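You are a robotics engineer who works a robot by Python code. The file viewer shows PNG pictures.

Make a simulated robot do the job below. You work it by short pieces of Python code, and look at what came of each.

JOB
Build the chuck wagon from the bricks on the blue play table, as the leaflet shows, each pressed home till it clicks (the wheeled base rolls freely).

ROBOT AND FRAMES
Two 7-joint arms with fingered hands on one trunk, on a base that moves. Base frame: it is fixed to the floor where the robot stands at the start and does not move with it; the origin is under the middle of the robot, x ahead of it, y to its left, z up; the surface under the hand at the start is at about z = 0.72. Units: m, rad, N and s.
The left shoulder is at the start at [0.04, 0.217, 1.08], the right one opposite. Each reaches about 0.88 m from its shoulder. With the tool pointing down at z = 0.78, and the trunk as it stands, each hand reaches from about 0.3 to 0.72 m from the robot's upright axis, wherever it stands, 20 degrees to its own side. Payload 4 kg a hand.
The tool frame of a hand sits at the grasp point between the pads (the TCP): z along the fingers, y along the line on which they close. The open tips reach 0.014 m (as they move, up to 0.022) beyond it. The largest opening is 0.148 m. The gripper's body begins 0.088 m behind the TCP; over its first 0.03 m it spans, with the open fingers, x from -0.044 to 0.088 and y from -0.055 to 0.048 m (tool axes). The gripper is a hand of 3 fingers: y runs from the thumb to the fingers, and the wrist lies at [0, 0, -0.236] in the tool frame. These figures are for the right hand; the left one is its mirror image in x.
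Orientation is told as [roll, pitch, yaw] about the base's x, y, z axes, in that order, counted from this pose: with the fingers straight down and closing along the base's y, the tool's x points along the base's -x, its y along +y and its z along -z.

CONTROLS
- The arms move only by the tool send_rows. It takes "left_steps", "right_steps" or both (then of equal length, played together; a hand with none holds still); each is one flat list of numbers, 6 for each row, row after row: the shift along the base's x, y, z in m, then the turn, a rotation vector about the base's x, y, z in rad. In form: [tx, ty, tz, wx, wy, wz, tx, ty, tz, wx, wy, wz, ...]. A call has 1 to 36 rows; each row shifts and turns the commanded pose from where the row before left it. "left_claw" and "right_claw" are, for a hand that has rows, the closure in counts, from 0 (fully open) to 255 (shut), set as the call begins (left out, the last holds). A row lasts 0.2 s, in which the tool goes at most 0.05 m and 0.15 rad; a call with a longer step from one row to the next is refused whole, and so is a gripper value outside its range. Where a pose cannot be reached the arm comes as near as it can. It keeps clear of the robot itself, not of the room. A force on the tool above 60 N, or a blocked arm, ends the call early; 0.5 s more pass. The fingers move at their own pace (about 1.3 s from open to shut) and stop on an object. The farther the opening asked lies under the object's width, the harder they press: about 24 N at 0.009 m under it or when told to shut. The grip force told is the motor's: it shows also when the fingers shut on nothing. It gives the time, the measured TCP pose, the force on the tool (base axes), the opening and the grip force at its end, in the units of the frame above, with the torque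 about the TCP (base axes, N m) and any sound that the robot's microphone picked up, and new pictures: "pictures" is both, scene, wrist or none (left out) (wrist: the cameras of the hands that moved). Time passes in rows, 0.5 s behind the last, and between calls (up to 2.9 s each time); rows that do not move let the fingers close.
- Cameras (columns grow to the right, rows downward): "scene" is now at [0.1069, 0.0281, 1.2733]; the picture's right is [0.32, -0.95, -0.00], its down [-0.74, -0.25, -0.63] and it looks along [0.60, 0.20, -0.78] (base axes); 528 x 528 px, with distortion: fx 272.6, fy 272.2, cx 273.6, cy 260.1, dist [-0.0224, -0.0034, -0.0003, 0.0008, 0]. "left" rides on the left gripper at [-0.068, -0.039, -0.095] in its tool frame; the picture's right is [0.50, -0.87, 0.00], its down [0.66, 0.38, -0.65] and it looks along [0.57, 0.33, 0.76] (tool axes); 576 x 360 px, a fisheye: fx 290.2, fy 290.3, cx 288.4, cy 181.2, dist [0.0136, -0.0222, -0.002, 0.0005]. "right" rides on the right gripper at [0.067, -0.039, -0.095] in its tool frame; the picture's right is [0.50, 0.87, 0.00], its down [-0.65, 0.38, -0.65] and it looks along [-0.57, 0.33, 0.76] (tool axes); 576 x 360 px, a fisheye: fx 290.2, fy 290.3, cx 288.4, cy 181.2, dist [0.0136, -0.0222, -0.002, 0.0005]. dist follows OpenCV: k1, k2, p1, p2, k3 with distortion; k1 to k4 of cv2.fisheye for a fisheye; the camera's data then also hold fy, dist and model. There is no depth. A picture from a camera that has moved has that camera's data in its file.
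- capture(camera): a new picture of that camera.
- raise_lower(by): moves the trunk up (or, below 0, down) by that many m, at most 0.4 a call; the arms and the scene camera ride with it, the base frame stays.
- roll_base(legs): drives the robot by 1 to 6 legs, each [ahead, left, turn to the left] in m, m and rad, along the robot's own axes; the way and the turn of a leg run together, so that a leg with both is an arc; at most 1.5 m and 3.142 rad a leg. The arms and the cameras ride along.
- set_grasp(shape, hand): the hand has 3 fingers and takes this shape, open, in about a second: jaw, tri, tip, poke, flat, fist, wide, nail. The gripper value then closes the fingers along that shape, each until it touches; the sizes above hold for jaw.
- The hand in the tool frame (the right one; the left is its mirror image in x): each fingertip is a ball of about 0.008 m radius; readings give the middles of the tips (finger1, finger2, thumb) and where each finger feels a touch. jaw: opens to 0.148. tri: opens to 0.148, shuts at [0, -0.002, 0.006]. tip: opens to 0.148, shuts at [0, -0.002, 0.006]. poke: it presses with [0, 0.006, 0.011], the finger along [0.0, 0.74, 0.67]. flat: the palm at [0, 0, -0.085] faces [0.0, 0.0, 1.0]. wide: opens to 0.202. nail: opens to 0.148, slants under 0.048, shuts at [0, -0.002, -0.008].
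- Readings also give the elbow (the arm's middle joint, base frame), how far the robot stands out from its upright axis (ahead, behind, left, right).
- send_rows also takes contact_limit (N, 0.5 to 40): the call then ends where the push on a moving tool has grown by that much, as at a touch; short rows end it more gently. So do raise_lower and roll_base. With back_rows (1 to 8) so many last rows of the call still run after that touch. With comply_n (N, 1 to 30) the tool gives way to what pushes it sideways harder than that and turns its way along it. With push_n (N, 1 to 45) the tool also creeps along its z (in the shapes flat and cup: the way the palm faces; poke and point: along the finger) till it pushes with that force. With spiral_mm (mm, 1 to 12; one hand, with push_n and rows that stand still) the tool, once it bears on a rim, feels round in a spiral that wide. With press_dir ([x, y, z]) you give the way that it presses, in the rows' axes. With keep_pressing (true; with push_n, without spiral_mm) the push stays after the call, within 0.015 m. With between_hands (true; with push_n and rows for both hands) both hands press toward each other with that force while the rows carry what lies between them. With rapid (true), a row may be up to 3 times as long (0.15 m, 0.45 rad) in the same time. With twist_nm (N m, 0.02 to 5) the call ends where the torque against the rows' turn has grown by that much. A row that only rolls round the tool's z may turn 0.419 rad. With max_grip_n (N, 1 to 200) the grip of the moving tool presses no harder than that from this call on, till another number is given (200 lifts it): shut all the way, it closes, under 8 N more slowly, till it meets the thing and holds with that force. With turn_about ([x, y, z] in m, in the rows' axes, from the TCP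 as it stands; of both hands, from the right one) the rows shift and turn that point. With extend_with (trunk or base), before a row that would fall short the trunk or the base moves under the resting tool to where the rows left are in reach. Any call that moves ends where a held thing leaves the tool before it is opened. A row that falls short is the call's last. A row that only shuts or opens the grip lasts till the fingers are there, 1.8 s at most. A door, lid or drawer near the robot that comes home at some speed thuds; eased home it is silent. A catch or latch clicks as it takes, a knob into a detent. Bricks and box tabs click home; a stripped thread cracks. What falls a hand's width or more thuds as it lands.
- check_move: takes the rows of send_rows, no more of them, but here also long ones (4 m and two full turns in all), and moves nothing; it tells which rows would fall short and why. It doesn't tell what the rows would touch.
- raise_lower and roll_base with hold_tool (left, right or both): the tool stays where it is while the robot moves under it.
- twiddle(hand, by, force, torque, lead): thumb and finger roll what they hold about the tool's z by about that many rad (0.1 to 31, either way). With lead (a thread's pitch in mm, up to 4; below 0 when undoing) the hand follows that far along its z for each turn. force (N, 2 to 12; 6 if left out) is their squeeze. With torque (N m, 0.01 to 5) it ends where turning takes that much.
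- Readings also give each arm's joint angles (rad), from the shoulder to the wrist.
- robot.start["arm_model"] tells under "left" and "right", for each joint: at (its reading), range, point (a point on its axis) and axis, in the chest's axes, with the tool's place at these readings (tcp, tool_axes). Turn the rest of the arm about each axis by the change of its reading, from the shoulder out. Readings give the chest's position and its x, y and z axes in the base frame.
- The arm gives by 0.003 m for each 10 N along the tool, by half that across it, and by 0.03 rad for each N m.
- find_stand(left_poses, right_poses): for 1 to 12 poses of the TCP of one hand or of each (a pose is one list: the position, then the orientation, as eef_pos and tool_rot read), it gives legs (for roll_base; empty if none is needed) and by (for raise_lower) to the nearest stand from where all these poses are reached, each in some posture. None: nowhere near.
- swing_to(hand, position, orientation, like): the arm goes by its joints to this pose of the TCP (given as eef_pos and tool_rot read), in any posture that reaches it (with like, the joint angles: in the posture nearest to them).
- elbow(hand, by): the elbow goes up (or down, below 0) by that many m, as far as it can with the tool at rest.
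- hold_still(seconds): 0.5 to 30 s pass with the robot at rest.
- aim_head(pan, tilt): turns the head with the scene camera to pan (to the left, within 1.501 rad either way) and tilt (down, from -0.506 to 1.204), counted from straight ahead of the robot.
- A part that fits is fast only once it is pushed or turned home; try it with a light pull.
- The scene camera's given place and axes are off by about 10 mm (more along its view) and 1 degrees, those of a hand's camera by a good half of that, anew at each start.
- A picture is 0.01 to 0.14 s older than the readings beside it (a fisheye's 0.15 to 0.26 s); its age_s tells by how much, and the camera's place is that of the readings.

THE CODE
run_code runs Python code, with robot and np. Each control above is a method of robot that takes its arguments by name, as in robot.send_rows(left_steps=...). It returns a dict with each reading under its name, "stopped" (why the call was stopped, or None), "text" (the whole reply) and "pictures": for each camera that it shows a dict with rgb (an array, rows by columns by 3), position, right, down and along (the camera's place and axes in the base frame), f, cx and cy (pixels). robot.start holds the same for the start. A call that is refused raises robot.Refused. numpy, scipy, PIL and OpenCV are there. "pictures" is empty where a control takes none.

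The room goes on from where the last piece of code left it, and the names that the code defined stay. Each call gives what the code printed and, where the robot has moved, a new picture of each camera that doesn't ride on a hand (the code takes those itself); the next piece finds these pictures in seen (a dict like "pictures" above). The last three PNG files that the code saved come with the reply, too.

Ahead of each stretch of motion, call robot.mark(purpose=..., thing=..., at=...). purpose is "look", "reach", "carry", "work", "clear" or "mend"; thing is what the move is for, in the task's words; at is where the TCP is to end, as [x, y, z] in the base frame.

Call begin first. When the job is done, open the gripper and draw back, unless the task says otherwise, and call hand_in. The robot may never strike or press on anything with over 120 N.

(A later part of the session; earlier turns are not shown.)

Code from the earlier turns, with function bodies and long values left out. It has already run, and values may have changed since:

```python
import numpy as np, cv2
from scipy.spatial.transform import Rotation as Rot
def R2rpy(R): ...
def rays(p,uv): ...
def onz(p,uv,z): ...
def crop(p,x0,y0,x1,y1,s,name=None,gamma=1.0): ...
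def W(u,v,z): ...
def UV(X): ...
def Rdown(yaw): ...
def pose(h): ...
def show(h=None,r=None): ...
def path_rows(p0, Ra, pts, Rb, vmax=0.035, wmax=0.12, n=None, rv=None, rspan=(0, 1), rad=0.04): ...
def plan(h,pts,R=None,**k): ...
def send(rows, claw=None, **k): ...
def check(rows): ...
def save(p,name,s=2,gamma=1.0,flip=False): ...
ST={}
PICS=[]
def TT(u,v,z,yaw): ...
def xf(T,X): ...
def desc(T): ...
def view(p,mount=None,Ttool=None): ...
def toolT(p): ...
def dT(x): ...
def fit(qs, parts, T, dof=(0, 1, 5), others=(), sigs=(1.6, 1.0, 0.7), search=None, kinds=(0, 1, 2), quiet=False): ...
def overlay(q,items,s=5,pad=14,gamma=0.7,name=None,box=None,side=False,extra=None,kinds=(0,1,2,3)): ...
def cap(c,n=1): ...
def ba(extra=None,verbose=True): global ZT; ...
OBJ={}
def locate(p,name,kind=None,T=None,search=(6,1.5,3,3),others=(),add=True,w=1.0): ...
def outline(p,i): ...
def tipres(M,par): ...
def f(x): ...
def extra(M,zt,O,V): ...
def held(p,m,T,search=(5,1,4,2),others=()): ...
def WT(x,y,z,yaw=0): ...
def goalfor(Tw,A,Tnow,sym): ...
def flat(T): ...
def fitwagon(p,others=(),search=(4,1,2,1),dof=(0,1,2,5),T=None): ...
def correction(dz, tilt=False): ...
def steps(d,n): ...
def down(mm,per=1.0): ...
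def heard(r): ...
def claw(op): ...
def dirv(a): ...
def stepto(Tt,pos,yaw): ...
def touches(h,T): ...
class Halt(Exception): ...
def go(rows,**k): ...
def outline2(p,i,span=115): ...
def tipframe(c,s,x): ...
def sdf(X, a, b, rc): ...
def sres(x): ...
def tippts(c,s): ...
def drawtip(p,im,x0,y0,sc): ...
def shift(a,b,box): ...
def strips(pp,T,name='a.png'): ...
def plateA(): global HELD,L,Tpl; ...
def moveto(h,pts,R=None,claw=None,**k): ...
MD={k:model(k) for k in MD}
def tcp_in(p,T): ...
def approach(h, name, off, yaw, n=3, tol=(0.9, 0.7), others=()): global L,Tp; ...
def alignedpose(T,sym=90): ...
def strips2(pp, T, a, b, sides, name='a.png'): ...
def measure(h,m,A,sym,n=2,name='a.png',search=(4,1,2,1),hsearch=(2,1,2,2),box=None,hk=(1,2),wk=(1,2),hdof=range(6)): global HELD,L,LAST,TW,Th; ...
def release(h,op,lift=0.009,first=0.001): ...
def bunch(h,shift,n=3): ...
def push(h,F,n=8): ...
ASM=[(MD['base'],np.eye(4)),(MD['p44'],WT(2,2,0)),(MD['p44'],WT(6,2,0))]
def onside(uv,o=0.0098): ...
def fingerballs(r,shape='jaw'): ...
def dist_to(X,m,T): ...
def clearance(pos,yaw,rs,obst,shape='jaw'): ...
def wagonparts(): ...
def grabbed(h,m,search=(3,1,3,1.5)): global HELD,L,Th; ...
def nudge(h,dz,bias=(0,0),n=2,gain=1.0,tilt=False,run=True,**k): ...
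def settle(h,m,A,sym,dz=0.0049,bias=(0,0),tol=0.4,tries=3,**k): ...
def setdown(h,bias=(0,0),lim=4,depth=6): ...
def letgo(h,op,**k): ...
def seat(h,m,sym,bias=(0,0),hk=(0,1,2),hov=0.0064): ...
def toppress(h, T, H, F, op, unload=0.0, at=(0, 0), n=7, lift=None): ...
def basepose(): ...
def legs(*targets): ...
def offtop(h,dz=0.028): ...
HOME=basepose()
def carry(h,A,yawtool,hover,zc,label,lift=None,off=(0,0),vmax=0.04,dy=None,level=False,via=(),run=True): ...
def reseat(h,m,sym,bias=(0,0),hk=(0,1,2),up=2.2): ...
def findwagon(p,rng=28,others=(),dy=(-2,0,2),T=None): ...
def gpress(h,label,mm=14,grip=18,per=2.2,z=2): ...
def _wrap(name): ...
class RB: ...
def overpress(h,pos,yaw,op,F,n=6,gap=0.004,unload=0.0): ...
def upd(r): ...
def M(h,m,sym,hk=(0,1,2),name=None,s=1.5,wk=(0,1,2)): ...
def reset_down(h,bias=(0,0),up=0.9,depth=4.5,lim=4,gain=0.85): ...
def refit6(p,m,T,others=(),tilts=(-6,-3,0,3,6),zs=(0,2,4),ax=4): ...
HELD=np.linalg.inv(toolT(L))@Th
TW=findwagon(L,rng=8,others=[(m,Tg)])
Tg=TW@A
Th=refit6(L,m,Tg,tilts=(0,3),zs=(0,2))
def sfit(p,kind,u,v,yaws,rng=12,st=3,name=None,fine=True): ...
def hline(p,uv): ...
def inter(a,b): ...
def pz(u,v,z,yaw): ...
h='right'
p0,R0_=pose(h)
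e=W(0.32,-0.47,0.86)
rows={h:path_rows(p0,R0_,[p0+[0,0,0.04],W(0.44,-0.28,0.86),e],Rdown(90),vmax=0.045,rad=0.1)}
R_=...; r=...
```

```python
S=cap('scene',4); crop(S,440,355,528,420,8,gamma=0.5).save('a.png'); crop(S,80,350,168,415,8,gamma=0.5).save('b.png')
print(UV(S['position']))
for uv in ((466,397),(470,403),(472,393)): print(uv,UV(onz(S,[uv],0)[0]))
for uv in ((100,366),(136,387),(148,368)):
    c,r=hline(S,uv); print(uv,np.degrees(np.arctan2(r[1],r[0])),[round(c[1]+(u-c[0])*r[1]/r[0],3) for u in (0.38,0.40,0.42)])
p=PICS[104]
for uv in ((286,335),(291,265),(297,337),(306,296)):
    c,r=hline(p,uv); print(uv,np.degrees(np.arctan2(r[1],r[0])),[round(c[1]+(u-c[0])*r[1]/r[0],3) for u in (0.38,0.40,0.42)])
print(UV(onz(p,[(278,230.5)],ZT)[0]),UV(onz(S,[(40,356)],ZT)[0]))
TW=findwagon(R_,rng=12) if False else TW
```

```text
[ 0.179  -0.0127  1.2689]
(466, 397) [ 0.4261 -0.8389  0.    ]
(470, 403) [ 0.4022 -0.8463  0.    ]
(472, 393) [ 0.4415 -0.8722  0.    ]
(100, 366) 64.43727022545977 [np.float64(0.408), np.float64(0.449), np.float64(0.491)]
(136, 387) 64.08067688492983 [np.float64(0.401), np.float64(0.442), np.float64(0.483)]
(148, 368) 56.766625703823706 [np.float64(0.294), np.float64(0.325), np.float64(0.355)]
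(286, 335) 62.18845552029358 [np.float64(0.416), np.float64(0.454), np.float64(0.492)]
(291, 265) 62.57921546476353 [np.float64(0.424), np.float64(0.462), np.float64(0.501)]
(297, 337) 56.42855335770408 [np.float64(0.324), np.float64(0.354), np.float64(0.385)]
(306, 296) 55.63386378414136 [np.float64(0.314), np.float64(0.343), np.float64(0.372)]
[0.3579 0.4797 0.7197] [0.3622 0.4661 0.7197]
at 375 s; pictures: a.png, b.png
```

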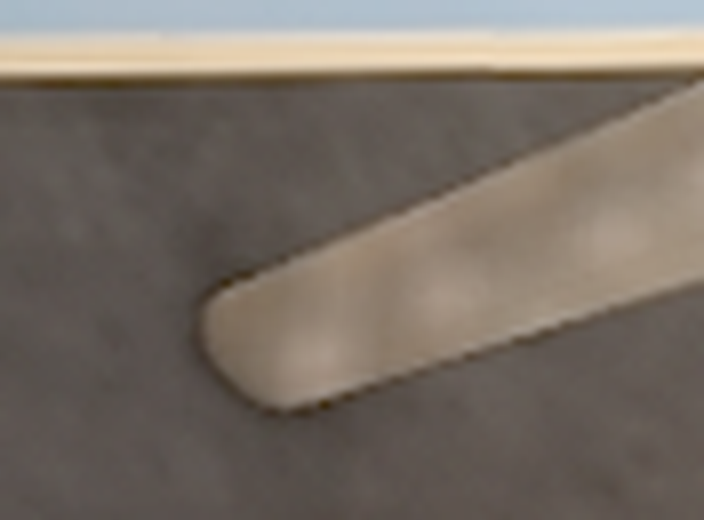

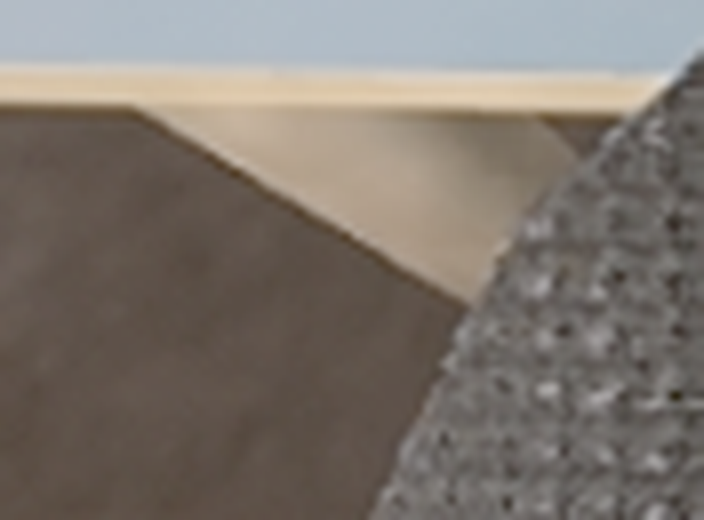

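```python
h='left'; m=MD['b22']; Tp=TT(0.914,0.401,ZT,1); tgt=xf(Tp,[0,-0.008,0.022])
rows={h:plan(h,[W(0.655,0.34,0.85)],Rdown(1),vmax=0.045)}
if check(rows):
    robot.mark(purpose='reach',thing='brown 2x2 brick',at=tgt.tolist())
    r=go(rows,claw={h:claw(0.054)},max_grip_n=200); show(h,r)
    lg=legs((0.060,0.10,-33),(0.101,0.215,-67)); print(lg)
    r=upd(robot.roll_base(legs=lg,hold_tool='left')); show(None,r); print(basepose(), r['stopped'])
```

```text
{'left': 'every row is in reach'}
left uvz [0.656  0.342  0.8485] rpy [-0.11 -0.34  0.81] F [-0.1, -0.1, 0.7] T [0.01, -0.02, -0.01] open 0.0544 grip 0.0 j [1.731, 0.771, -1.843, 1.255, -1.948, 1.74, -1.632]
    tips [[-0.0303, 0.0185, 0.0054], [0.0299, 0.0178, 0.0063], [-0.0002, -0.0355, 0.0059]] {}
t 377.3 stopped None
[[-0.040250542984558116, 0.10518808165513889, -0.5761405823669565], [-0.06265609653038445, 0.10688983946896811, -0.5934119456780721]]
left uvz [0.6534 0.3523 0.8483] rpy [ 0.17 -0.17  1.61] F [-0.6, -0.4, 0.9] T [-0.03, 0.02, 0.0] open 0.0544 grip 0.0 j [1.782, 2.274, -1.585, 2.222, -2.381, 2.213, -1.234]
    tips [[-0.0303, 0.0185, 0.0054], [0.0299, 0.0178, 0.0063], [-0.0002, -0.0355, 0.0059]] {}
right uvz [-0.2155 -0.1994  0.8605] rpy [-0.17 -0.17 23.96] F [-0.9, -0.5, -1.3] T [-0.03, -0.02, -0.01] open 0.0249 grip 0.0 j [1.714, 1.766, -1.604, 2.327, -2.203, 2.046, -0.12]
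    tips [[0.0179, 0.0102, -0.0083], [-0.0166, 0.0102, -0.0086], [-0.0004, -0.0196, -0.0077]] {}
t 387.3 stopped None
[  0.0972   0.2129 -65.9943] None
at 387 s; pictures: scene
```

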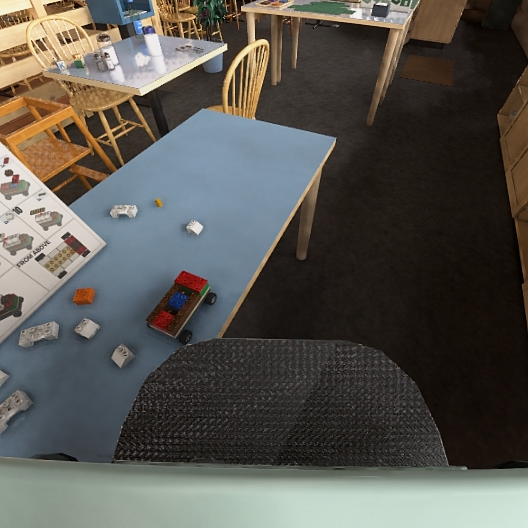

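```python
rows={h:plan(h,[W(0.80,0.425,0.83),tgt+W(0,0.012,0.05)],Rdown(1),vmax=0.04,rad=0.08)}
full={h:plan(h,[W(0.80,0.425,0.83),tgt+W(0,0.012,0.05),tgt],Rdown(1),vmax=0.04)}
if check(full):
    r=go(rows); show(h,r)
    L=cap(h,2); save(L,'b.png',2,flip=True)
    Tp=locate(L,'brown22','b22',Tp,search=(14,2,8,4),add=False)
    overlay(view(L),[(m,Tp)],s=None,name='a.png',side=True)
```

```text
{'left': 'every row is in reach'}
left uvz [0.9142 0.4054 0.7934] rpy [0.17 0.11 1.1 ] F [-1.0, -0.3, 0.2] T [0.0, -0.01, 0.0] open 0.0544 grip 0.1 j [1.878, 1.721, -1.981, 0.791, -2.077, 1.765, -1.871]
    tips [[-0.0303, 0.0185, 0.0054], [0.0299, 0.0178, 0.0063], [-0.0002, -0.0355, 0.0059]] {}
t 389.8 stopped None
167 brown22 [906.   406.38 718.64   0.     0.     1.05]
at 390 s; pictures: scene, b.png, a.png
```

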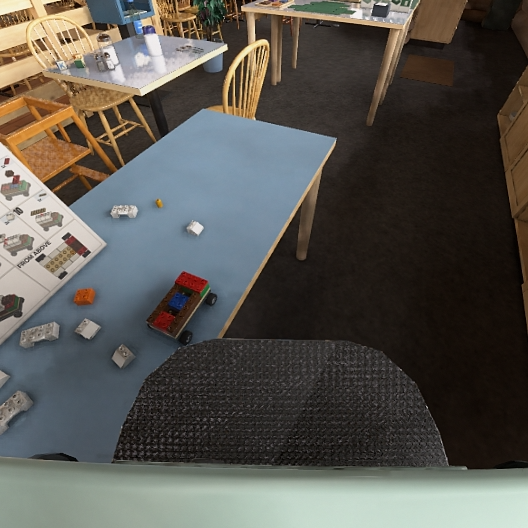

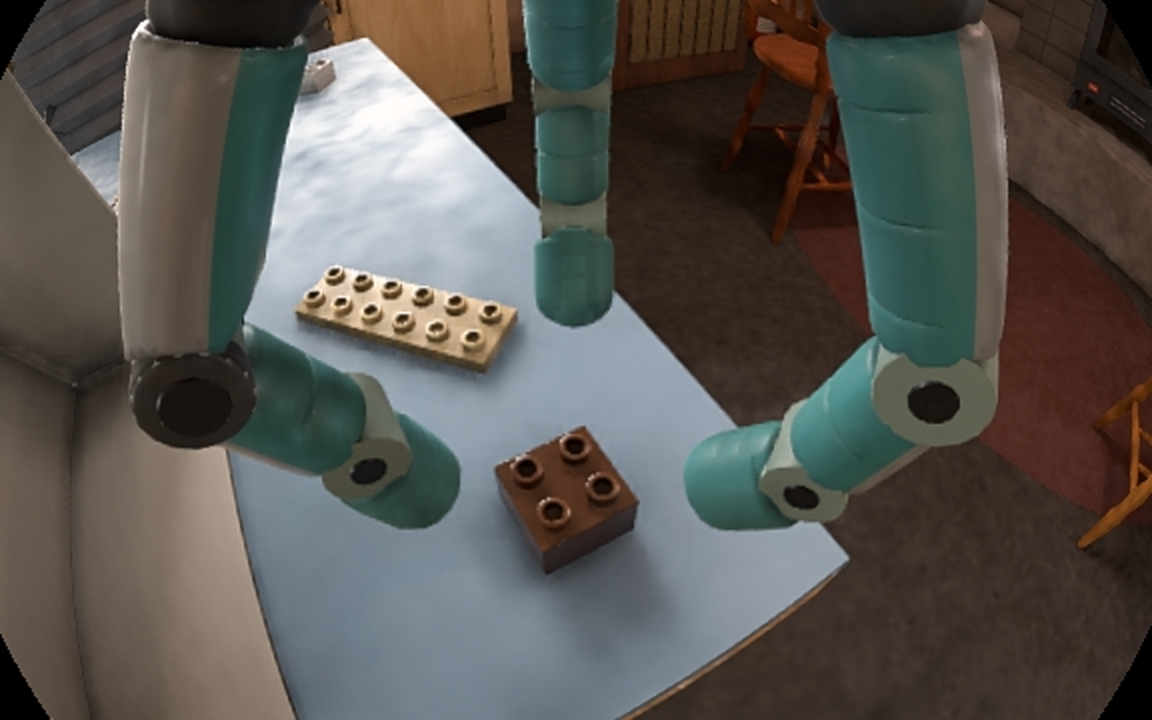

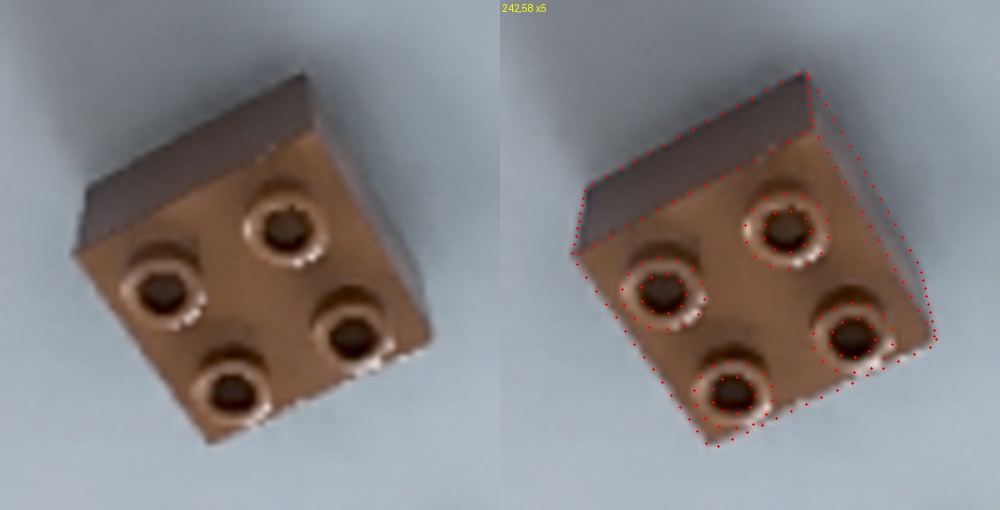

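```python
t=locate(L,'tan26','p26',TT(0.795,0.388,ZT,41),search=(10,2,3,1.5),add=False); OBJ['tan26']=(MD['p26'],t); PT26=L
approach(h,'brown22',(0,-8.5,22.8),1.0,n=4,tol=(1.5,1.5))
r=go({h:np.zeros((1,6))},claw={h:claw(0.020)},max_grip_n=5); show(h,r)
grabbed(h,m); overlay(view(L),[(m,Th)],s=None,name='a.png',side=True,pad=30)
```

```text
167 tan26 [794.17 386.91 718.42   0.     0.    42.02] 
fit b22 [905.59 406.15 719.02   0.     0.     0.79] n 202 score 0.974
  err [-0.63 -0.76 -1.79]
fit b22 [907.51 405.69 719.75   0.     0.     0.8 ] n 201 score 0.983
  err [-1.17 -0.5  -0.2 ]
left uvz [0.9067 0.3971 0.7431] rpy [-0.11 -0.11  0.64] F [-0.2, 0.6, 0.3] T [-0.01, 0.06, -0.01] open 0.0544 grip 0.1 j [1.937, 1.731, -2.225, 0.845, -1.876, 1.562, -1.759]
    tips [[-0.0303, 0.0185, 0.0054], [0.0299, 0.0178, 0.0063], [-0.0002, -0.0355, 0.0059]] {}
t 392.5 stopped None
left uvz [0.907  0.397  0.7432] rpy [-0.17  0.    0.58] F [0.1, 0.1, -1.0] T [-0.02, 0.02, -0.01] open 0.0351 grip 4.6 j [1.937, 1.731, -2.225, 0.843, -1.874, 1.562, -1.759]
    tips [[-0.0213, 0.0101, 0.0053], [0.0211, 0.0099, 0.0046], [-0.0007, -0.0202, 0.0038]] {'left_touch': [[-0.0169, 0.0097, 0.0053], [0.0154, 0.0103, 0.0053], None]}
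t 397.6 stopped None
fit b22 [906.46 400.84 721.65  -2.49   0.3    1.58] n 168 score 0.927
held [ 0.1988  4.322  20.7847]
   tip [21.5  4.8 15.8] touch [17.1  4.5 15.8]
   tip [-20.9   5.3  16.3] touch [-15.2   5.6  15.6]
   tip [  0.4 -25.2  16. ] touch None
at 398 s; pictures: scene, a.png
```

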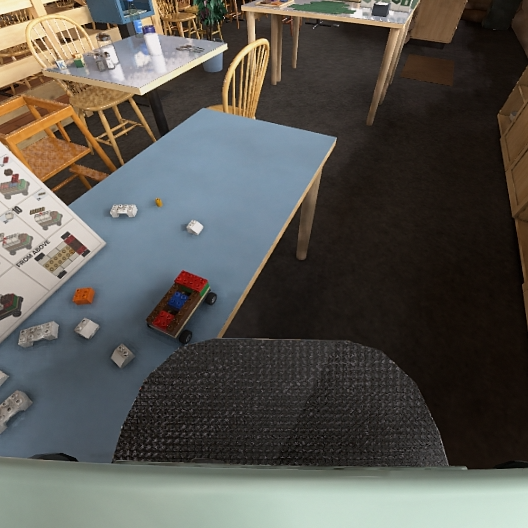

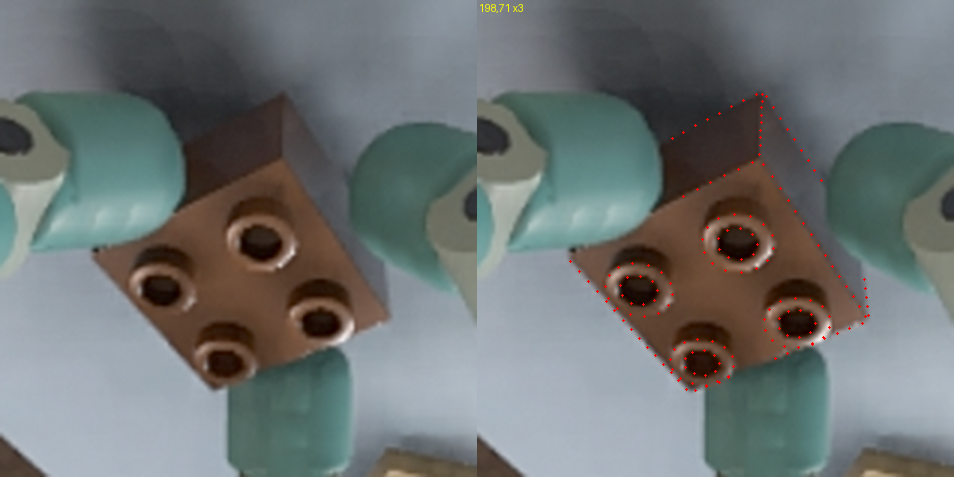

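```python
A=WT(7,2,.032); SYM=90; p0,_=pose(h)
rows={h:plan(h,[p0+W(0,0.012,0.055),W(0.80,0.425,0.83),W(0.655,0.345,0.85)],Rdown(1),vmax=0.04,rad=0.05)}
if check(rows):
    robot.mark(purpose='carry',thing='brown 2x2 brick',at=xf(TW@A,[0,0,0.021]).tolist())
    r=go(rows); show(h,r)
    L=cap(h,2); Th=held(L,m,toolT(L)@HELD,search=(3,1,3,1.5)); HELD=np.linalg.inv(toolT(L))@Th; touches(h,HELD)
    if np.linalg.norm(HELD[:3,3]-[0,0.004,0.021])<0.005:
        lg=legs((0.058,0.10,-33),HOME); print(lg)
        r=upd(robot.roll_base(legs=lg,hold_tool='left')); show(None,r); print(basepose(), r['stopped'])
        L=cap(h,2); Th=held(L,m,toolT(L)@HELD,search=(3,1,3,1.5)); HELD=np.linalg.inv(toolT(L))@Th; touches(h,HELD)
        S=cap('scene',3); t=fit(S,ASM,TW@dT([10,11,0,0,0,-1.2]),search=(14,2,0,1),sigs=(1.2,0.8),kinds=(0,1,2,3))
        t2=fit(S,MD['slope'],OBJ['s6'][1],search=(16,2,0,1),sigs=(1.2,0.8)); print(desc(OBJ['s6'][1]))
```

```text
{'left': 'every row is in reach'}
left uvz [0.6528 0.3468 0.8498] rpy [-0.17 -0.06  1.04] F [0.3, 0.3, 0.0] T [0.02, 0.01, 0.02] open 0.0351 grip 5.1 j [1.756, 2.262, -1.58, 2.224, -2.34, 2.169, -1.203]
    tips [[-0.0213, 0.0101, 0.0053], [0.0211, 0.0099, 0.0046], [-0.0007, -0.0202, 0.0038]] {'left_touch': [[-0.0167, 0.0103, 0.0042], [0.0148, 0.0105, 0.005], None]}
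t 403.2 stopped None
fit b22 [653.18 349.86 828.09  -2.31   0.51   1.95] n 168 score 1.012
   tip [21.5  5.  16.1] touch [16.9  5.2 17.2]
   tip [-20.9   5.4  16.4] touch [-14.6   5.9  16.1]
   tip [  0.4 -25.   16.3] touch None
[[0.06115200873634278, -0.10446984176607559, 0.5758594176330433], [0.04424992843897047, -0.10385965759366846, 0.5771405823669566]]
left uvz [0.6566 0.3437 0.8491] rpy [0.17 0.   1.1 ] F [0.4, 0.3, 0.2] T [0.03, 0.0, 0.05] open 0.0351 grip 4.3 j [1.691, 0.773, -1.763, 1.283, -2.025, 1.799, -1.628]
    tips [[-0.0213, 0.0101, 0.0053], [0.0211, 0.0099, 0.0046], [-0.0007, -0.0202, 0.0038]] {'left_touch': [[-0.0162, 0.0101, 0.0054], [0.0153, 0.0099, 0.0052], None]}
right uvz [ 0.3331 -0.4614  0.8603] rpy [-0.11 -0.23 90.54] F [-0.9, 0.3, 0.1] T [-0.01, -0.01, -0.01] open 0.0249 grip 0.0 j [1.716, 1.773, -1.609, 2.334, -2.204, 2.04, -0.119]
    tips [[0.0179, 0.0102, -0.0083], [-0.0166, 0.0102, -0.0086], [-0.0004, -0.0196, -0.0077]] {'left_touch': [[-0.0162, 0.0101, 0.0054], [0.0153, 0.0099, 0.0052], None]}
t 414.5 stopped None
[ 0.081  -0.009   0.8699] None
fit b22 [656.55 346.79 827.9   -1.83   0.32   1.91] n 172 score 1.033
   tip [21.5  5.  16. ] touch [16.4  5.1 15.9]
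   tip [-20.9   5.4  16.4] touch [-15.1   5.3  15.9]
   tip [  0.5 -25.   16.3] touch None
fit base [451.83 -49.5  750.89   0.     0.   -90.04] n 1798 score 0.630
fit slope [ 575.12 -274.07  719.7     0.      0.   -177.92] n 170 score 0.789
[ 566.49 -265.11  719.7     0.      0.   -176.94]
at 416 s; pictures: scene
```

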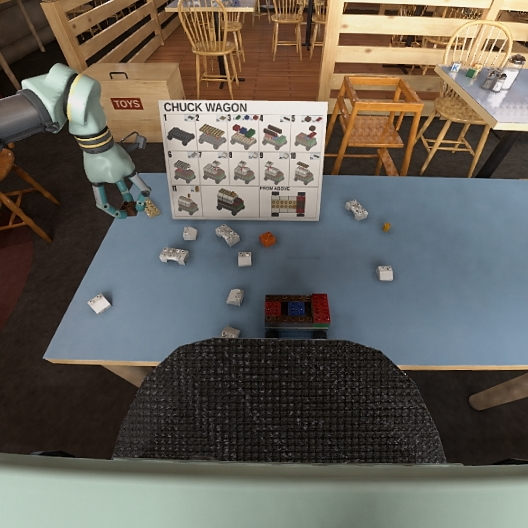

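```python
TW=TT(0.4415,-0.0405,0.7514,-89.0)
carry(h,A,90,0.011,0.825,'brown 2x2 brick',level=True)
def M0(h,m,sym,name='a.png',s=5):
    global TW
    measure(h,m,A,sym,search=(s,1,1,1),hsearch=(2,1,2,1),hk=(0,1,2),wk=(0,1,2),name=name); touches(h,HELD)
M0(h,m,90)
```

```text
tool yaw 1.159255406665685 -> 90.23520699679078 15 rows; tilt [-0.2  1.8  0. ]
{'left': 'every row is in reach'}
left uvz [ 0.446  -0.0871  0.8164] rpy [ 2.01 -0.34 89.96] F [-0.2, 0.4, 0.2] T [0.01, 0.02, 0.0] open 0.0351 grip 5.2 j [1.379, 0.014, -1.442, 1.817, -2.447, 2.157, 1.021]
    tips [[-0.0213, 0.0101, 0.0053], [0.0211, 0.0099, 0.0046], [-0.0007, -0.0202, 0.0038]] {'left_touch': [[-0.0164, 0.01, 0.0052], [0.015, 0.0102, 0.0054], None]}
t 422.6 stopped None
fit b22 [441.73 -88.85 794.33   0.19  -0.12  91.02] n 170 score 0.873
fit base [441.55 -44.37 751.53   0.     0.   -89.06] n 923 score 0.638
OFF mm [-3.52 -0.56 10.8 ] deg [-0.19  0.12  0.07] | all edges [-3.49 -0.49 10.78] | held [ 0.58  4.31 21.68]
   tip [21.9  4.9 16.7] touch [17.   4.9 16.7]
   tip [-20.5   5.4  17.2] touch [-14.4   5.6  16.4]
   tip [  0.8 -25.1  17.1] touch None
at 423 s; pictures: scene, a.png
```

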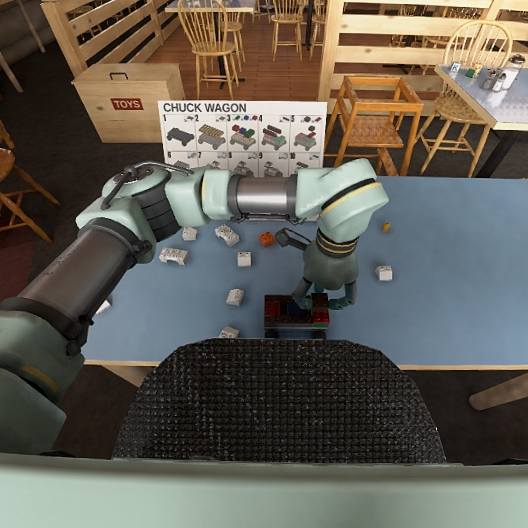

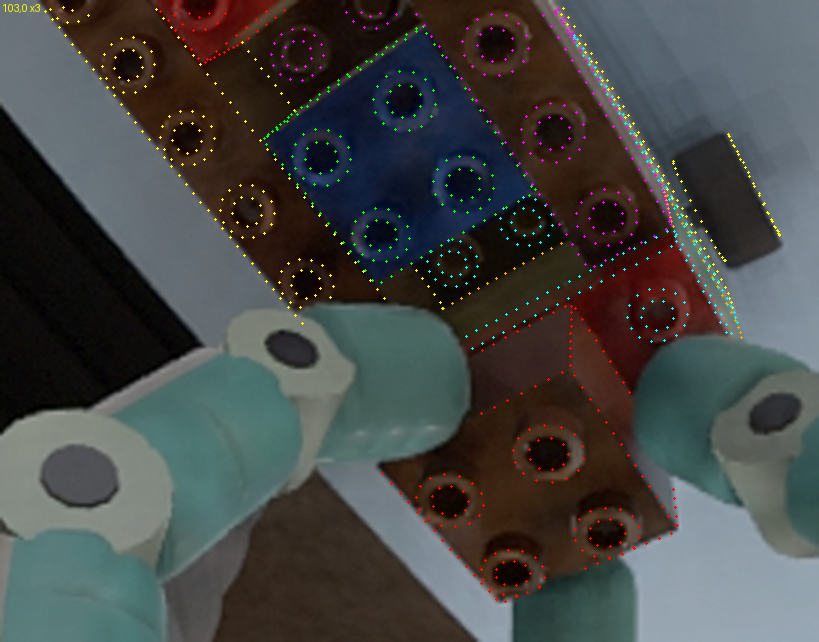

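```python
seat(h,m,90,bias=(-0.15,0)); overlay(view(L),[(m,Th)]+wagonparts(),s=3,name='a.png')
```

```text
fit b22 [442.54 -90.69 790.55   0.33  -0.24  91.2 ] n 170 score 0.882
fit base [441.38 -44.17 750.86   0.     0.   -88.93] n 907 score 0.644
OFF mm [-1.47  0.29  7.7 ] deg [-0.33  0.24  0.13] | all edges [-1.47  0.4   7.76] | held [ 0.38  4.26 21.47]
fit b22 [441.99 -92.87 788.77   0.28  -0.33  91.12] n 171 score 0.895
fit base [440.83 -44.93 750.5    0.     0.   -88.92] n 899 score 0.674
OFF mm [-0.04  0.26  6.27] deg [-0.28  0.33  0.04] | all edges [-0.05  0.35  6.33] | held [ 0.38  4.27 21.5 ]
STOPPED stopped in row 10 (left hand): the force on the tool changed by as much as was asked; the commanded pose now lies on the row's line, as far along as the tool got
left uvz [ 0.4463 -0.0912  0.8077] rpy [ 2.18 -0.4  89.96] F [-0.8, 0.4, 2.3] T [-0.02, 0.01, 0.0] open 0.0349 grip 5.4 j [1.365, 0.005, -1.454, 1.799, -2.454, 2.142, 1.023]
    tips [[-0.0213, 0.0101, 0.0053], [0.0212, 0.009, 0.0045], [-0.0007, -0.0202, 0.0038]] {'left_touch': [[-0.0165, 0.0101, 0.0051], [0.0159, 0.0081, 0.0052], None]}
t 433.1 stopped stopped in row 10 (left hand): the force on the tool changed by as much as was asked; the commanded pose now lies on the row's line, as far along as the tool got
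fit b22 [442.63 -92.89 786.3   -0.63   0.86  91.  ] n 172 score 0.811
fit base [441.65 -45.49 750.79   0.     0.   -88.95] n 902 score 0.658
OFF mm [-0.58  0.11  3.51] deg [ 0.63 -0.86 -0.04] | all edges [-0.61  0.2   3.59] | held [ 0.49  3.99 20.67]
at 433 s; pictures: scene, a.png
```

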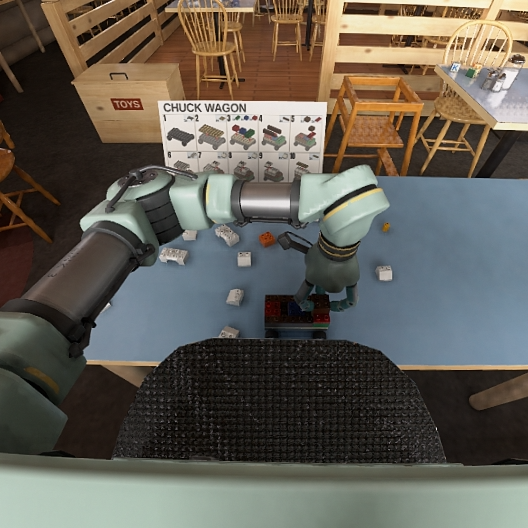

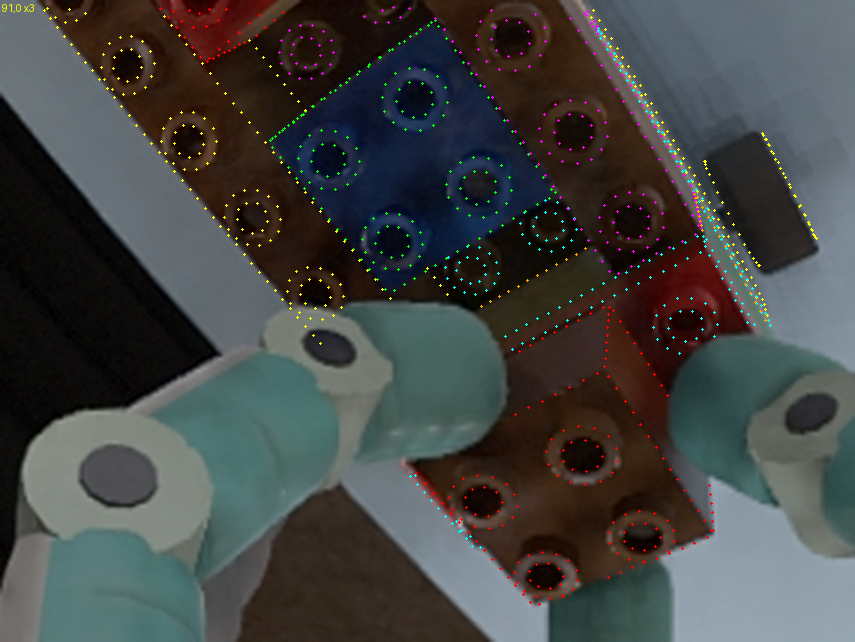

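```python
r=gpress(h,'brown 2x2 brick',mm=13,grip=16); M(h,m,90,name='a.png',s=3); touches(h,HELD)
```

```text
left uvz [ 0.4475 -0.0923  0.8016] rpy [ 1.95 -0.23 90.02] F [-0.7, 0.3, 19.5] T [-0.01, 0.04, 0.04] open 0.0344 grip 16.3 j [1.354, 0.005, -1.461, 1.791, -2.461, 2.126, 1.021]
    tips [[-0.0211, 0.0076, 0.0031], [0.0197, 0.0066, 0.004], [0.0003, -0.0163, 0.0022]] {'left_touch': [[-0.0154, 0.0079, 0.0036], [0.0151, 0.007, 0.0038], [0.0004, -0.0102, 0.0013]]}
t 435.1 stopped None
HEARD None
fit b22 [442.2  -93.67 785.47  -0.17   0.49  91.44] n 161 score 0.820
fit base [441.12 -46.03 750.23   0.     0.   -88.87] n 913 score 0.656
OFF mm [-0.35  0.14  3.24] deg [ 0.17 -0.49  0.32] | all edges [-0.4   0.27  3.31] | held [ 0.76  4.92 16.04]
   tip [21.7  1.6 13.3] touch [16.1  2.1 12.8]
   tip [-19.1   1.7  11.8] touch [-14.5   2.   12.1]
   tip [ -0.3 -21.7  13. ] touch [ -0.2 -15.7  14.2]
at 435 s; pictures: scene, a.png
```

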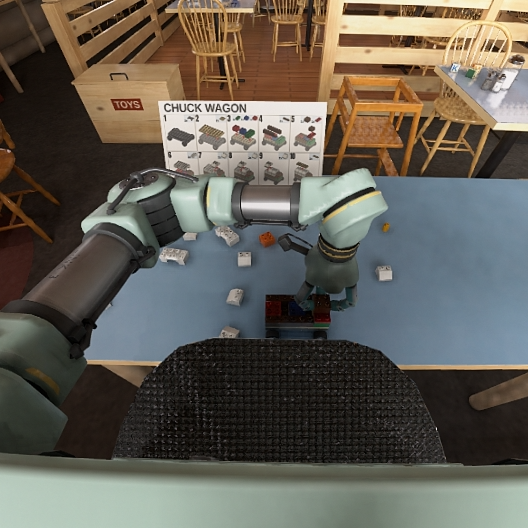

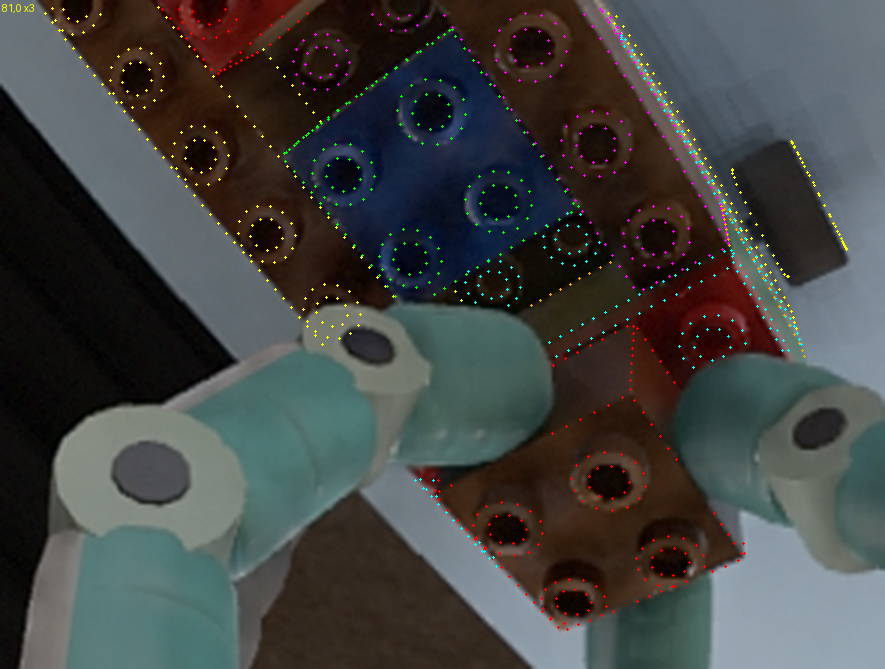

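```python
r=gpress(h,'brown 2x2 brick',mm=6,grip=24,per=2,z=3); M(h,m,90,name='a.png',s=3); touches(h,HELD)
```

```text
left uvz [ 0.4467 -0.0934  0.7988] rpy [ 1.78 -0.   90.02] F [2.4, 0.4, 27.6] T [0.01, 0.06, 0.02] open 0.0361 grip 24.0 j [1.349, 0.007, -1.464, 1.791, -2.466, 2.121, 1.025]
    tips [[-0.0215, 0.006, 0.0022], [0.0195, 0.0056, 0.003], [0.0003, -0.0141, 0.0008]] {'left_touch': [[-0.0157, 0.0072, 0.0019], [0.0156, 0.0055, 0.0031], [-0.0008, -0.01, 0.0008]]}
t 436.4 stopped None
HEARD None
fit b22 [442.3  -94.9  786.35  -0.6    0.42  91.45] n 164 score 0.770
fit base [440.87 -47.58 750.49   0.     0.   -88.9 ] n 900 score 0.663
OFF mm [-0.66  0.53  3.86] deg [ 0.6  -0.42  0.35] | all edges [-0.69  0.66  3.91] | held [ 0.36  5.15 12.49]
   tip [21.8 -0.1 10.5] touch [16.   1.2 10.8]
   tip [-19.2   0.5   9.4] touch [-15.3   0.4   9.3]
   tip [ -0.5 -19.7  10.9] touch [  0.7 -15.6  11.1]
at 436 s; pictures: scene, a.png
```

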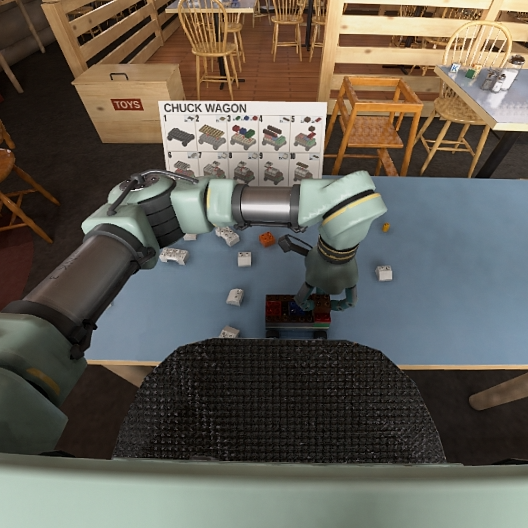

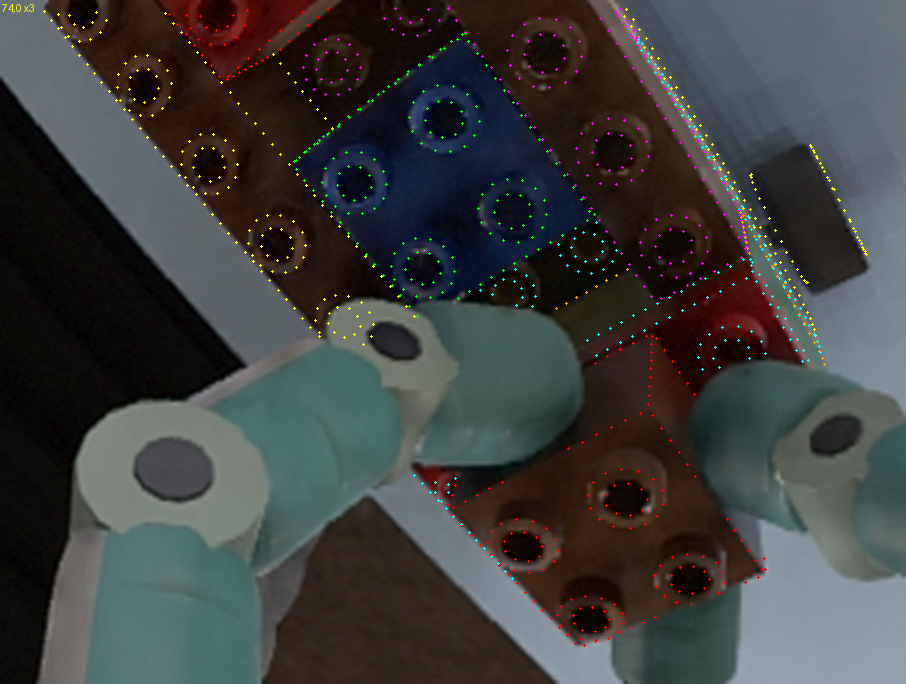

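```python
robot.mark(purpose='mend',thing='brown 2x2 brick',at=(pose(h)[0]).tolist())
r=go({h:down(-14,5)},max_grip_n=10); show(h,r); M(h,m,90,name='a.png',s=3); touches(h,HELD)
measure(h,m,A,90,search=(1,1,0,1),hsearch=(1,1,0,1),hk=(1,2),wk=(1,2),name=None)
```

```text
left uvz [ 0.4469 -0.0919  0.8017] rpy [ 1.89 -0.52 90.02] F [2.0, 0.3, 1.9] T [-0.03, 0.01, -0.01] open 0.034 grip 10.3 j [1.358, 0.005, -1.464, 1.796, -2.457, 2.128, 1.028]
    tips [[-0.0217, 0.0068, 0.0041], [0.0206, 0.0055, 0.0042], [-0.0004, -0.0172, 0.002]] {'left_touch': [[-0.0166, 0.0073, 0.0037], [0.015, 0.0066, 0.0044], [0.0003, -0.0116, 0.0041]]}
t 437.7 stopped None
fit b22 [442.2  -93.11 786.61  -0.55   0.36  90.73] n 171 score 0.828
fit base [441.19 -45.93 750.93   0.     0.   -88.94] n 892 score 0.666
OFF mm [-0.81  0.14  3.69] deg [ 0.54 -0.36 -0.33] | all edges [-0.83  0.25  3.76] | held [ 0.14  4.91 14.53]
   tip [21.7  1.2 10.8] touch [16.6  1.7 11.2]
   tip [-20.6   0.4  10. ] touch [-15.    1.4  10. ]
   tip [  0.1 -22.6  11.6] touch [ -0.5 -16.9   9.7]
fit b22 [442.01 -93.33 786.9    0.23   1.21  90.85] n 92 score 0.841
fit base [441.1  -45.97 750.9    0.     0.   -88.82] n 364 score 0.555
OFF mm [-0.63 -0.07  4.  ] deg [-0.24 -1.21 -0.34] | all edges [-0.63  0.04  4.04] | held [ 0.36  5.12 14.25]
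at 438 s; pictures: scene, a.png
```

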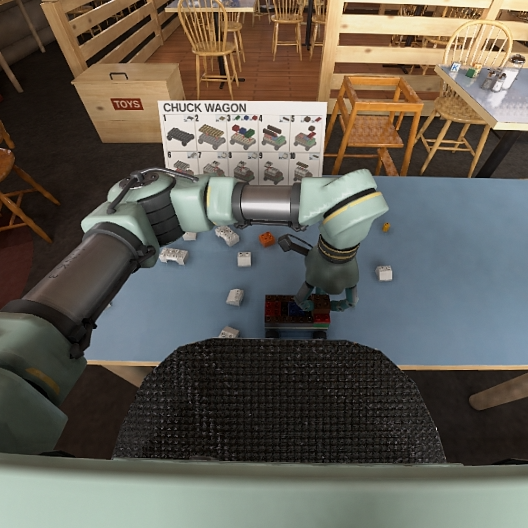

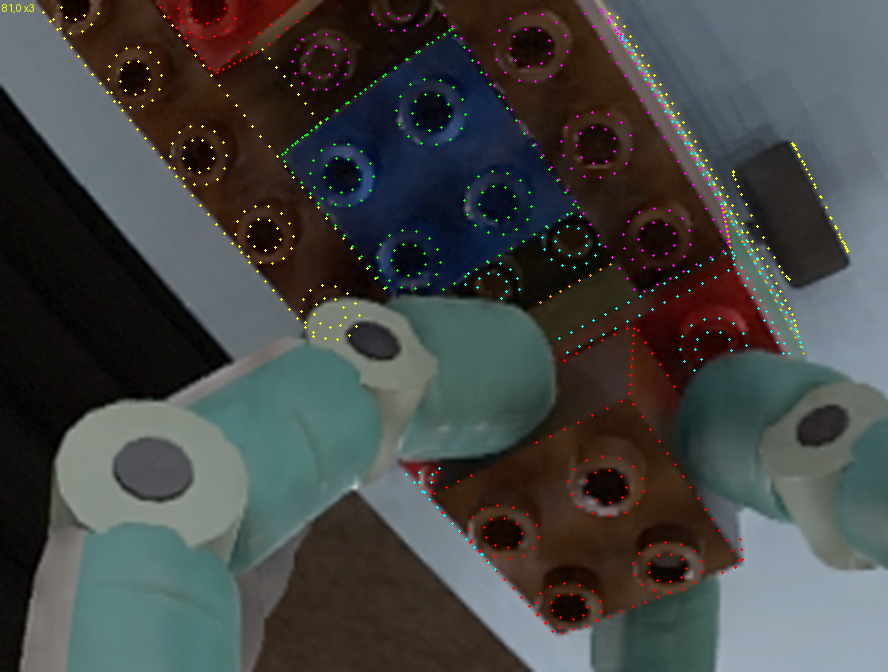

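```python
LAST['Th']=LAST['Th']; reseat(h,m,90,bias=(0.35,0),up=2.8); show(h)
```

```text
fit b22 [441.81 -93.03 789.32  -1.27  -0.04  91.43] n 173 score 0.851
fit base [440.94 -44.85 751.06   0.     0.   -89.2 ] n 886 score 0.658
OFF mm [0.19 0.21 6.26] deg [1.27 0.05 0.63] | all edges [0.17 0.29 6.29] | held [ 0.12  4.71 14.96]
left uvz [ 0.4469 -0.0915  0.804 ] rpy [ 2.12 -0.46 90.02] F [-0.1, 0.7, -0.6] T [0.01, -0.01, 0.0] open 0.034 grip 9.7 j [1.363, 0.003, -1.463, 1.796, -2.452, 2.131, 1.028]
    tips [[-0.0221, 0.0078, 0.0042], [0.0206, 0.0055, 0.0042], [-0.0004, -0.0172, 0.002]] {}
t 438.6 stopped None
at 439 s; pictures: scene
```

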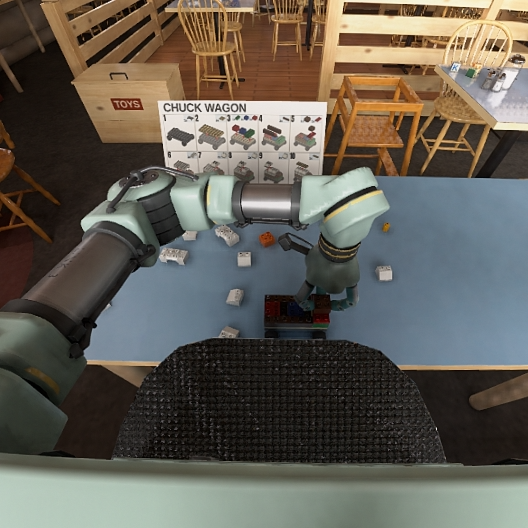

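```python
LAST['Tg']=LAST['Tg']@dT([0,0,0,0,0,0.35]); setdown(h,bias=(0.35,0.05),depth=6.3); M(h,m,90)
```

```text
STOPPED stopped in row 10 (left hand): the force on the tool changed by as much as was asked; the commanded pose now lies on the row's line, as far along as the tool got
left uvz [ 0.4465 -0.0917  0.8021] rpy [ 2.12 -0.46 90.02] F [0.6, -0.6, 1.7] T [0.01, 0.01, 0.0] open 0.0344 grip 9.6 j [1.356, 0.003, -1.466, 1.794, -2.456, 2.126, 1.03]
    tips [[-0.0218, 0.0072, 0.0042], [0.0201, 0.0054, 0.0035], [-0.0004, -0.0172, 0.002]] {'left_touch': [[-0.0161, 0.0071, 0.0042], [0.015, 0.0056, 0.0049], [0.0, -0.0112, 0.0029]]}
t 441.2 stopped stopped in row 10 (left hand): the force on the tool changed by as much as was asked; the commanded pose now lies on the row's line, as far along as the tool got
fit b22 [441.51 -92.82 786.84  -0.23   0.26  90.79] n 169 score 0.783
fit base [440.73 -44.81 751.41   0.     0.   -89.29] n 883 score 0.657
OFF mm [0.02 0.18 3.42] deg [ 0.23 -0.26  0.08] | all edges [0.02 0.29 3.43] | held [-0.1   4.72 14.38]
at 441 s; pictures: scene
```

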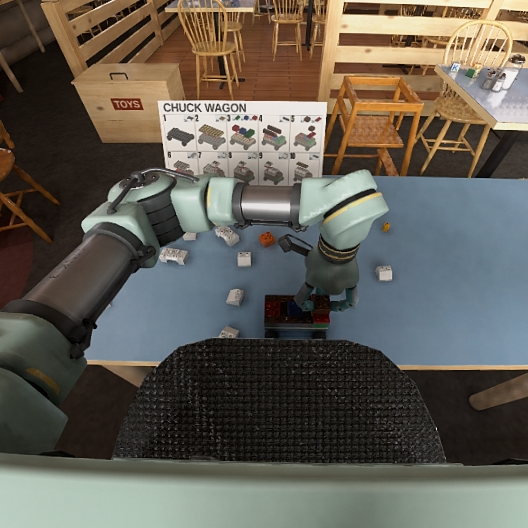

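```python
robot.mark(purpose='work',thing='brown 2x2 brick',at=xf(TW@A,[0,0,0.038]).tolist())
letgo(h,0.054,max_grip_n=200)
def freecheck(h,m,A,sym,name='a.png',rng=8):
    global L,TW,Th,Tg
    L=cap(h,2); TW=findwagon(L,rng=rng,others=[(m,TW@A@dT([0,0,3,0,0,0]))]); Tg=goalfor(TW,A,Th,sym); q=view(L)
    t=fit(q,m,Tg@dT([0,0,3,0,0,0]),search=(3,1,2,2),sigs=(1.3,0.9),quiet=True); Th=fit(q,m,t,dof=range(6),sigs=(0.9,0.7))
    E=np.linalg.inv(TW)@Th; Eg=np.linalg.inv(TW)@Tg
    print('FREE off',((E[:3,3]-Eg[:3,3])*1000).round(2),'deg',np.degrees(Rot.from_matrix(E[:3,:3]@Eg[:3,:3].T).as_rotvec()).round(2))
    if name: overlay(q,[(m,Th)]+wagonparts(),s=3,name=name)
freecheck(h,m,A,90)
```

```text
left uvz [ 0.4464 -0.0917  0.8016] rpy [ 2.06 -0.4  90.14] F [-0.7, 0.2, -0.1] T [-0.03, 0.03, 0.01] open 0.0534 grip 0.1 j [1.356, 0.003, -1.468, 1.796, -2.457, 2.124, 1.03]
    tips [[-0.0303, 0.0165, 0.0053], [0.03, 0.0167, 0.0059], [0.0005, -0.0348, 0.0054]] {}
t 442.8 stopped None
fit base [441.25 -44.5  751.63   0.     0.   -89.23] n 927 score 0.646
fit b22 [441.97 -92.64 786.89  -0.06   0.15  90.93] n 206 score 0.778
FREE off [0.15 0.07 3.25] deg [ 0.06 -0.15  0.15]
at 443 s; pictures: scene, a.png
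```

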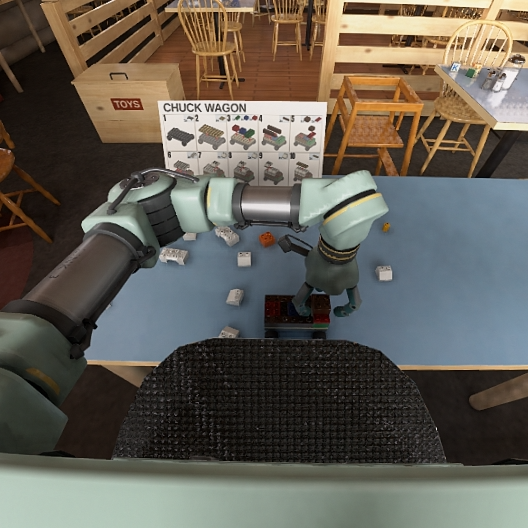

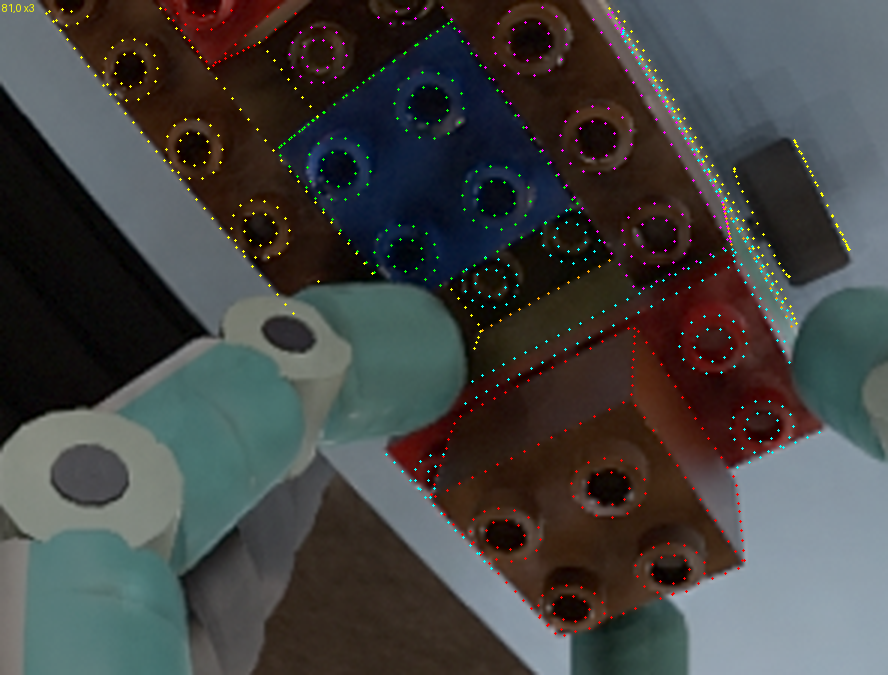

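```python
def after(h,m,A,sym,name='a.png'):
    global L,TW
    L=cap(h,2); TW=findwagon(L,rng=8,others=[(m,TW@A)]); touches(h,np.linalg.inv(toolT(L))@TW@A)
    if name: overlay(view(L),[(m,TW@A)]+wagonparts(),s=3,name=name)
pos=xf(TW@A,[0,-0.0015,0.0033+0.0232+0.0153])
r=overpress(h,pos,90.8,0.008,28,n=7); after(h,m,A,90)
```

```text
over at [ 0.4403 -0.0923  0.8286] wanted [ 0.4404 -0.0925  0.8294]
   ## heard click
left uvz [ 0.4389 -0.094   0.8204] rpy [-0.29  0.46 90.54] F [-1.3, -0.9, 29.3] T [0.0, 0.01, -0.01] open 0.0075 grip 0.1 j [1.393, 0.0, -1.454, 1.852, -2.459, 2.14, 1.087]
    tips [[-0.0077, 0.0038, 0.0055], [0.008, 0.0048, 0.005], [0.0007, -0.0092, 0.0055]] {'left_touch': [[-0.0061, 0.004, 0.0127], [0.0051, 0.0059, 0.0144], [-0.0026, -0.0099, 0.0144]], 'heard': 'click'}
t 447.2 stopped None
HEARD click
fit base [439.78 -47.23 749.87   0.     0.   -89.42] n 942 score 0.711
   tip [-8.  -5.2 32.6] touch [-6.4 -5.3 25.4]
   tip [ 7.7 -6.2 33.2] touch [ 4.9 -7.2 23.8]
   tip [ 0.4  7.8 32.7] touch [-2.8  8.6 23.8]
at 447 s; pictures: scene, a.png
```

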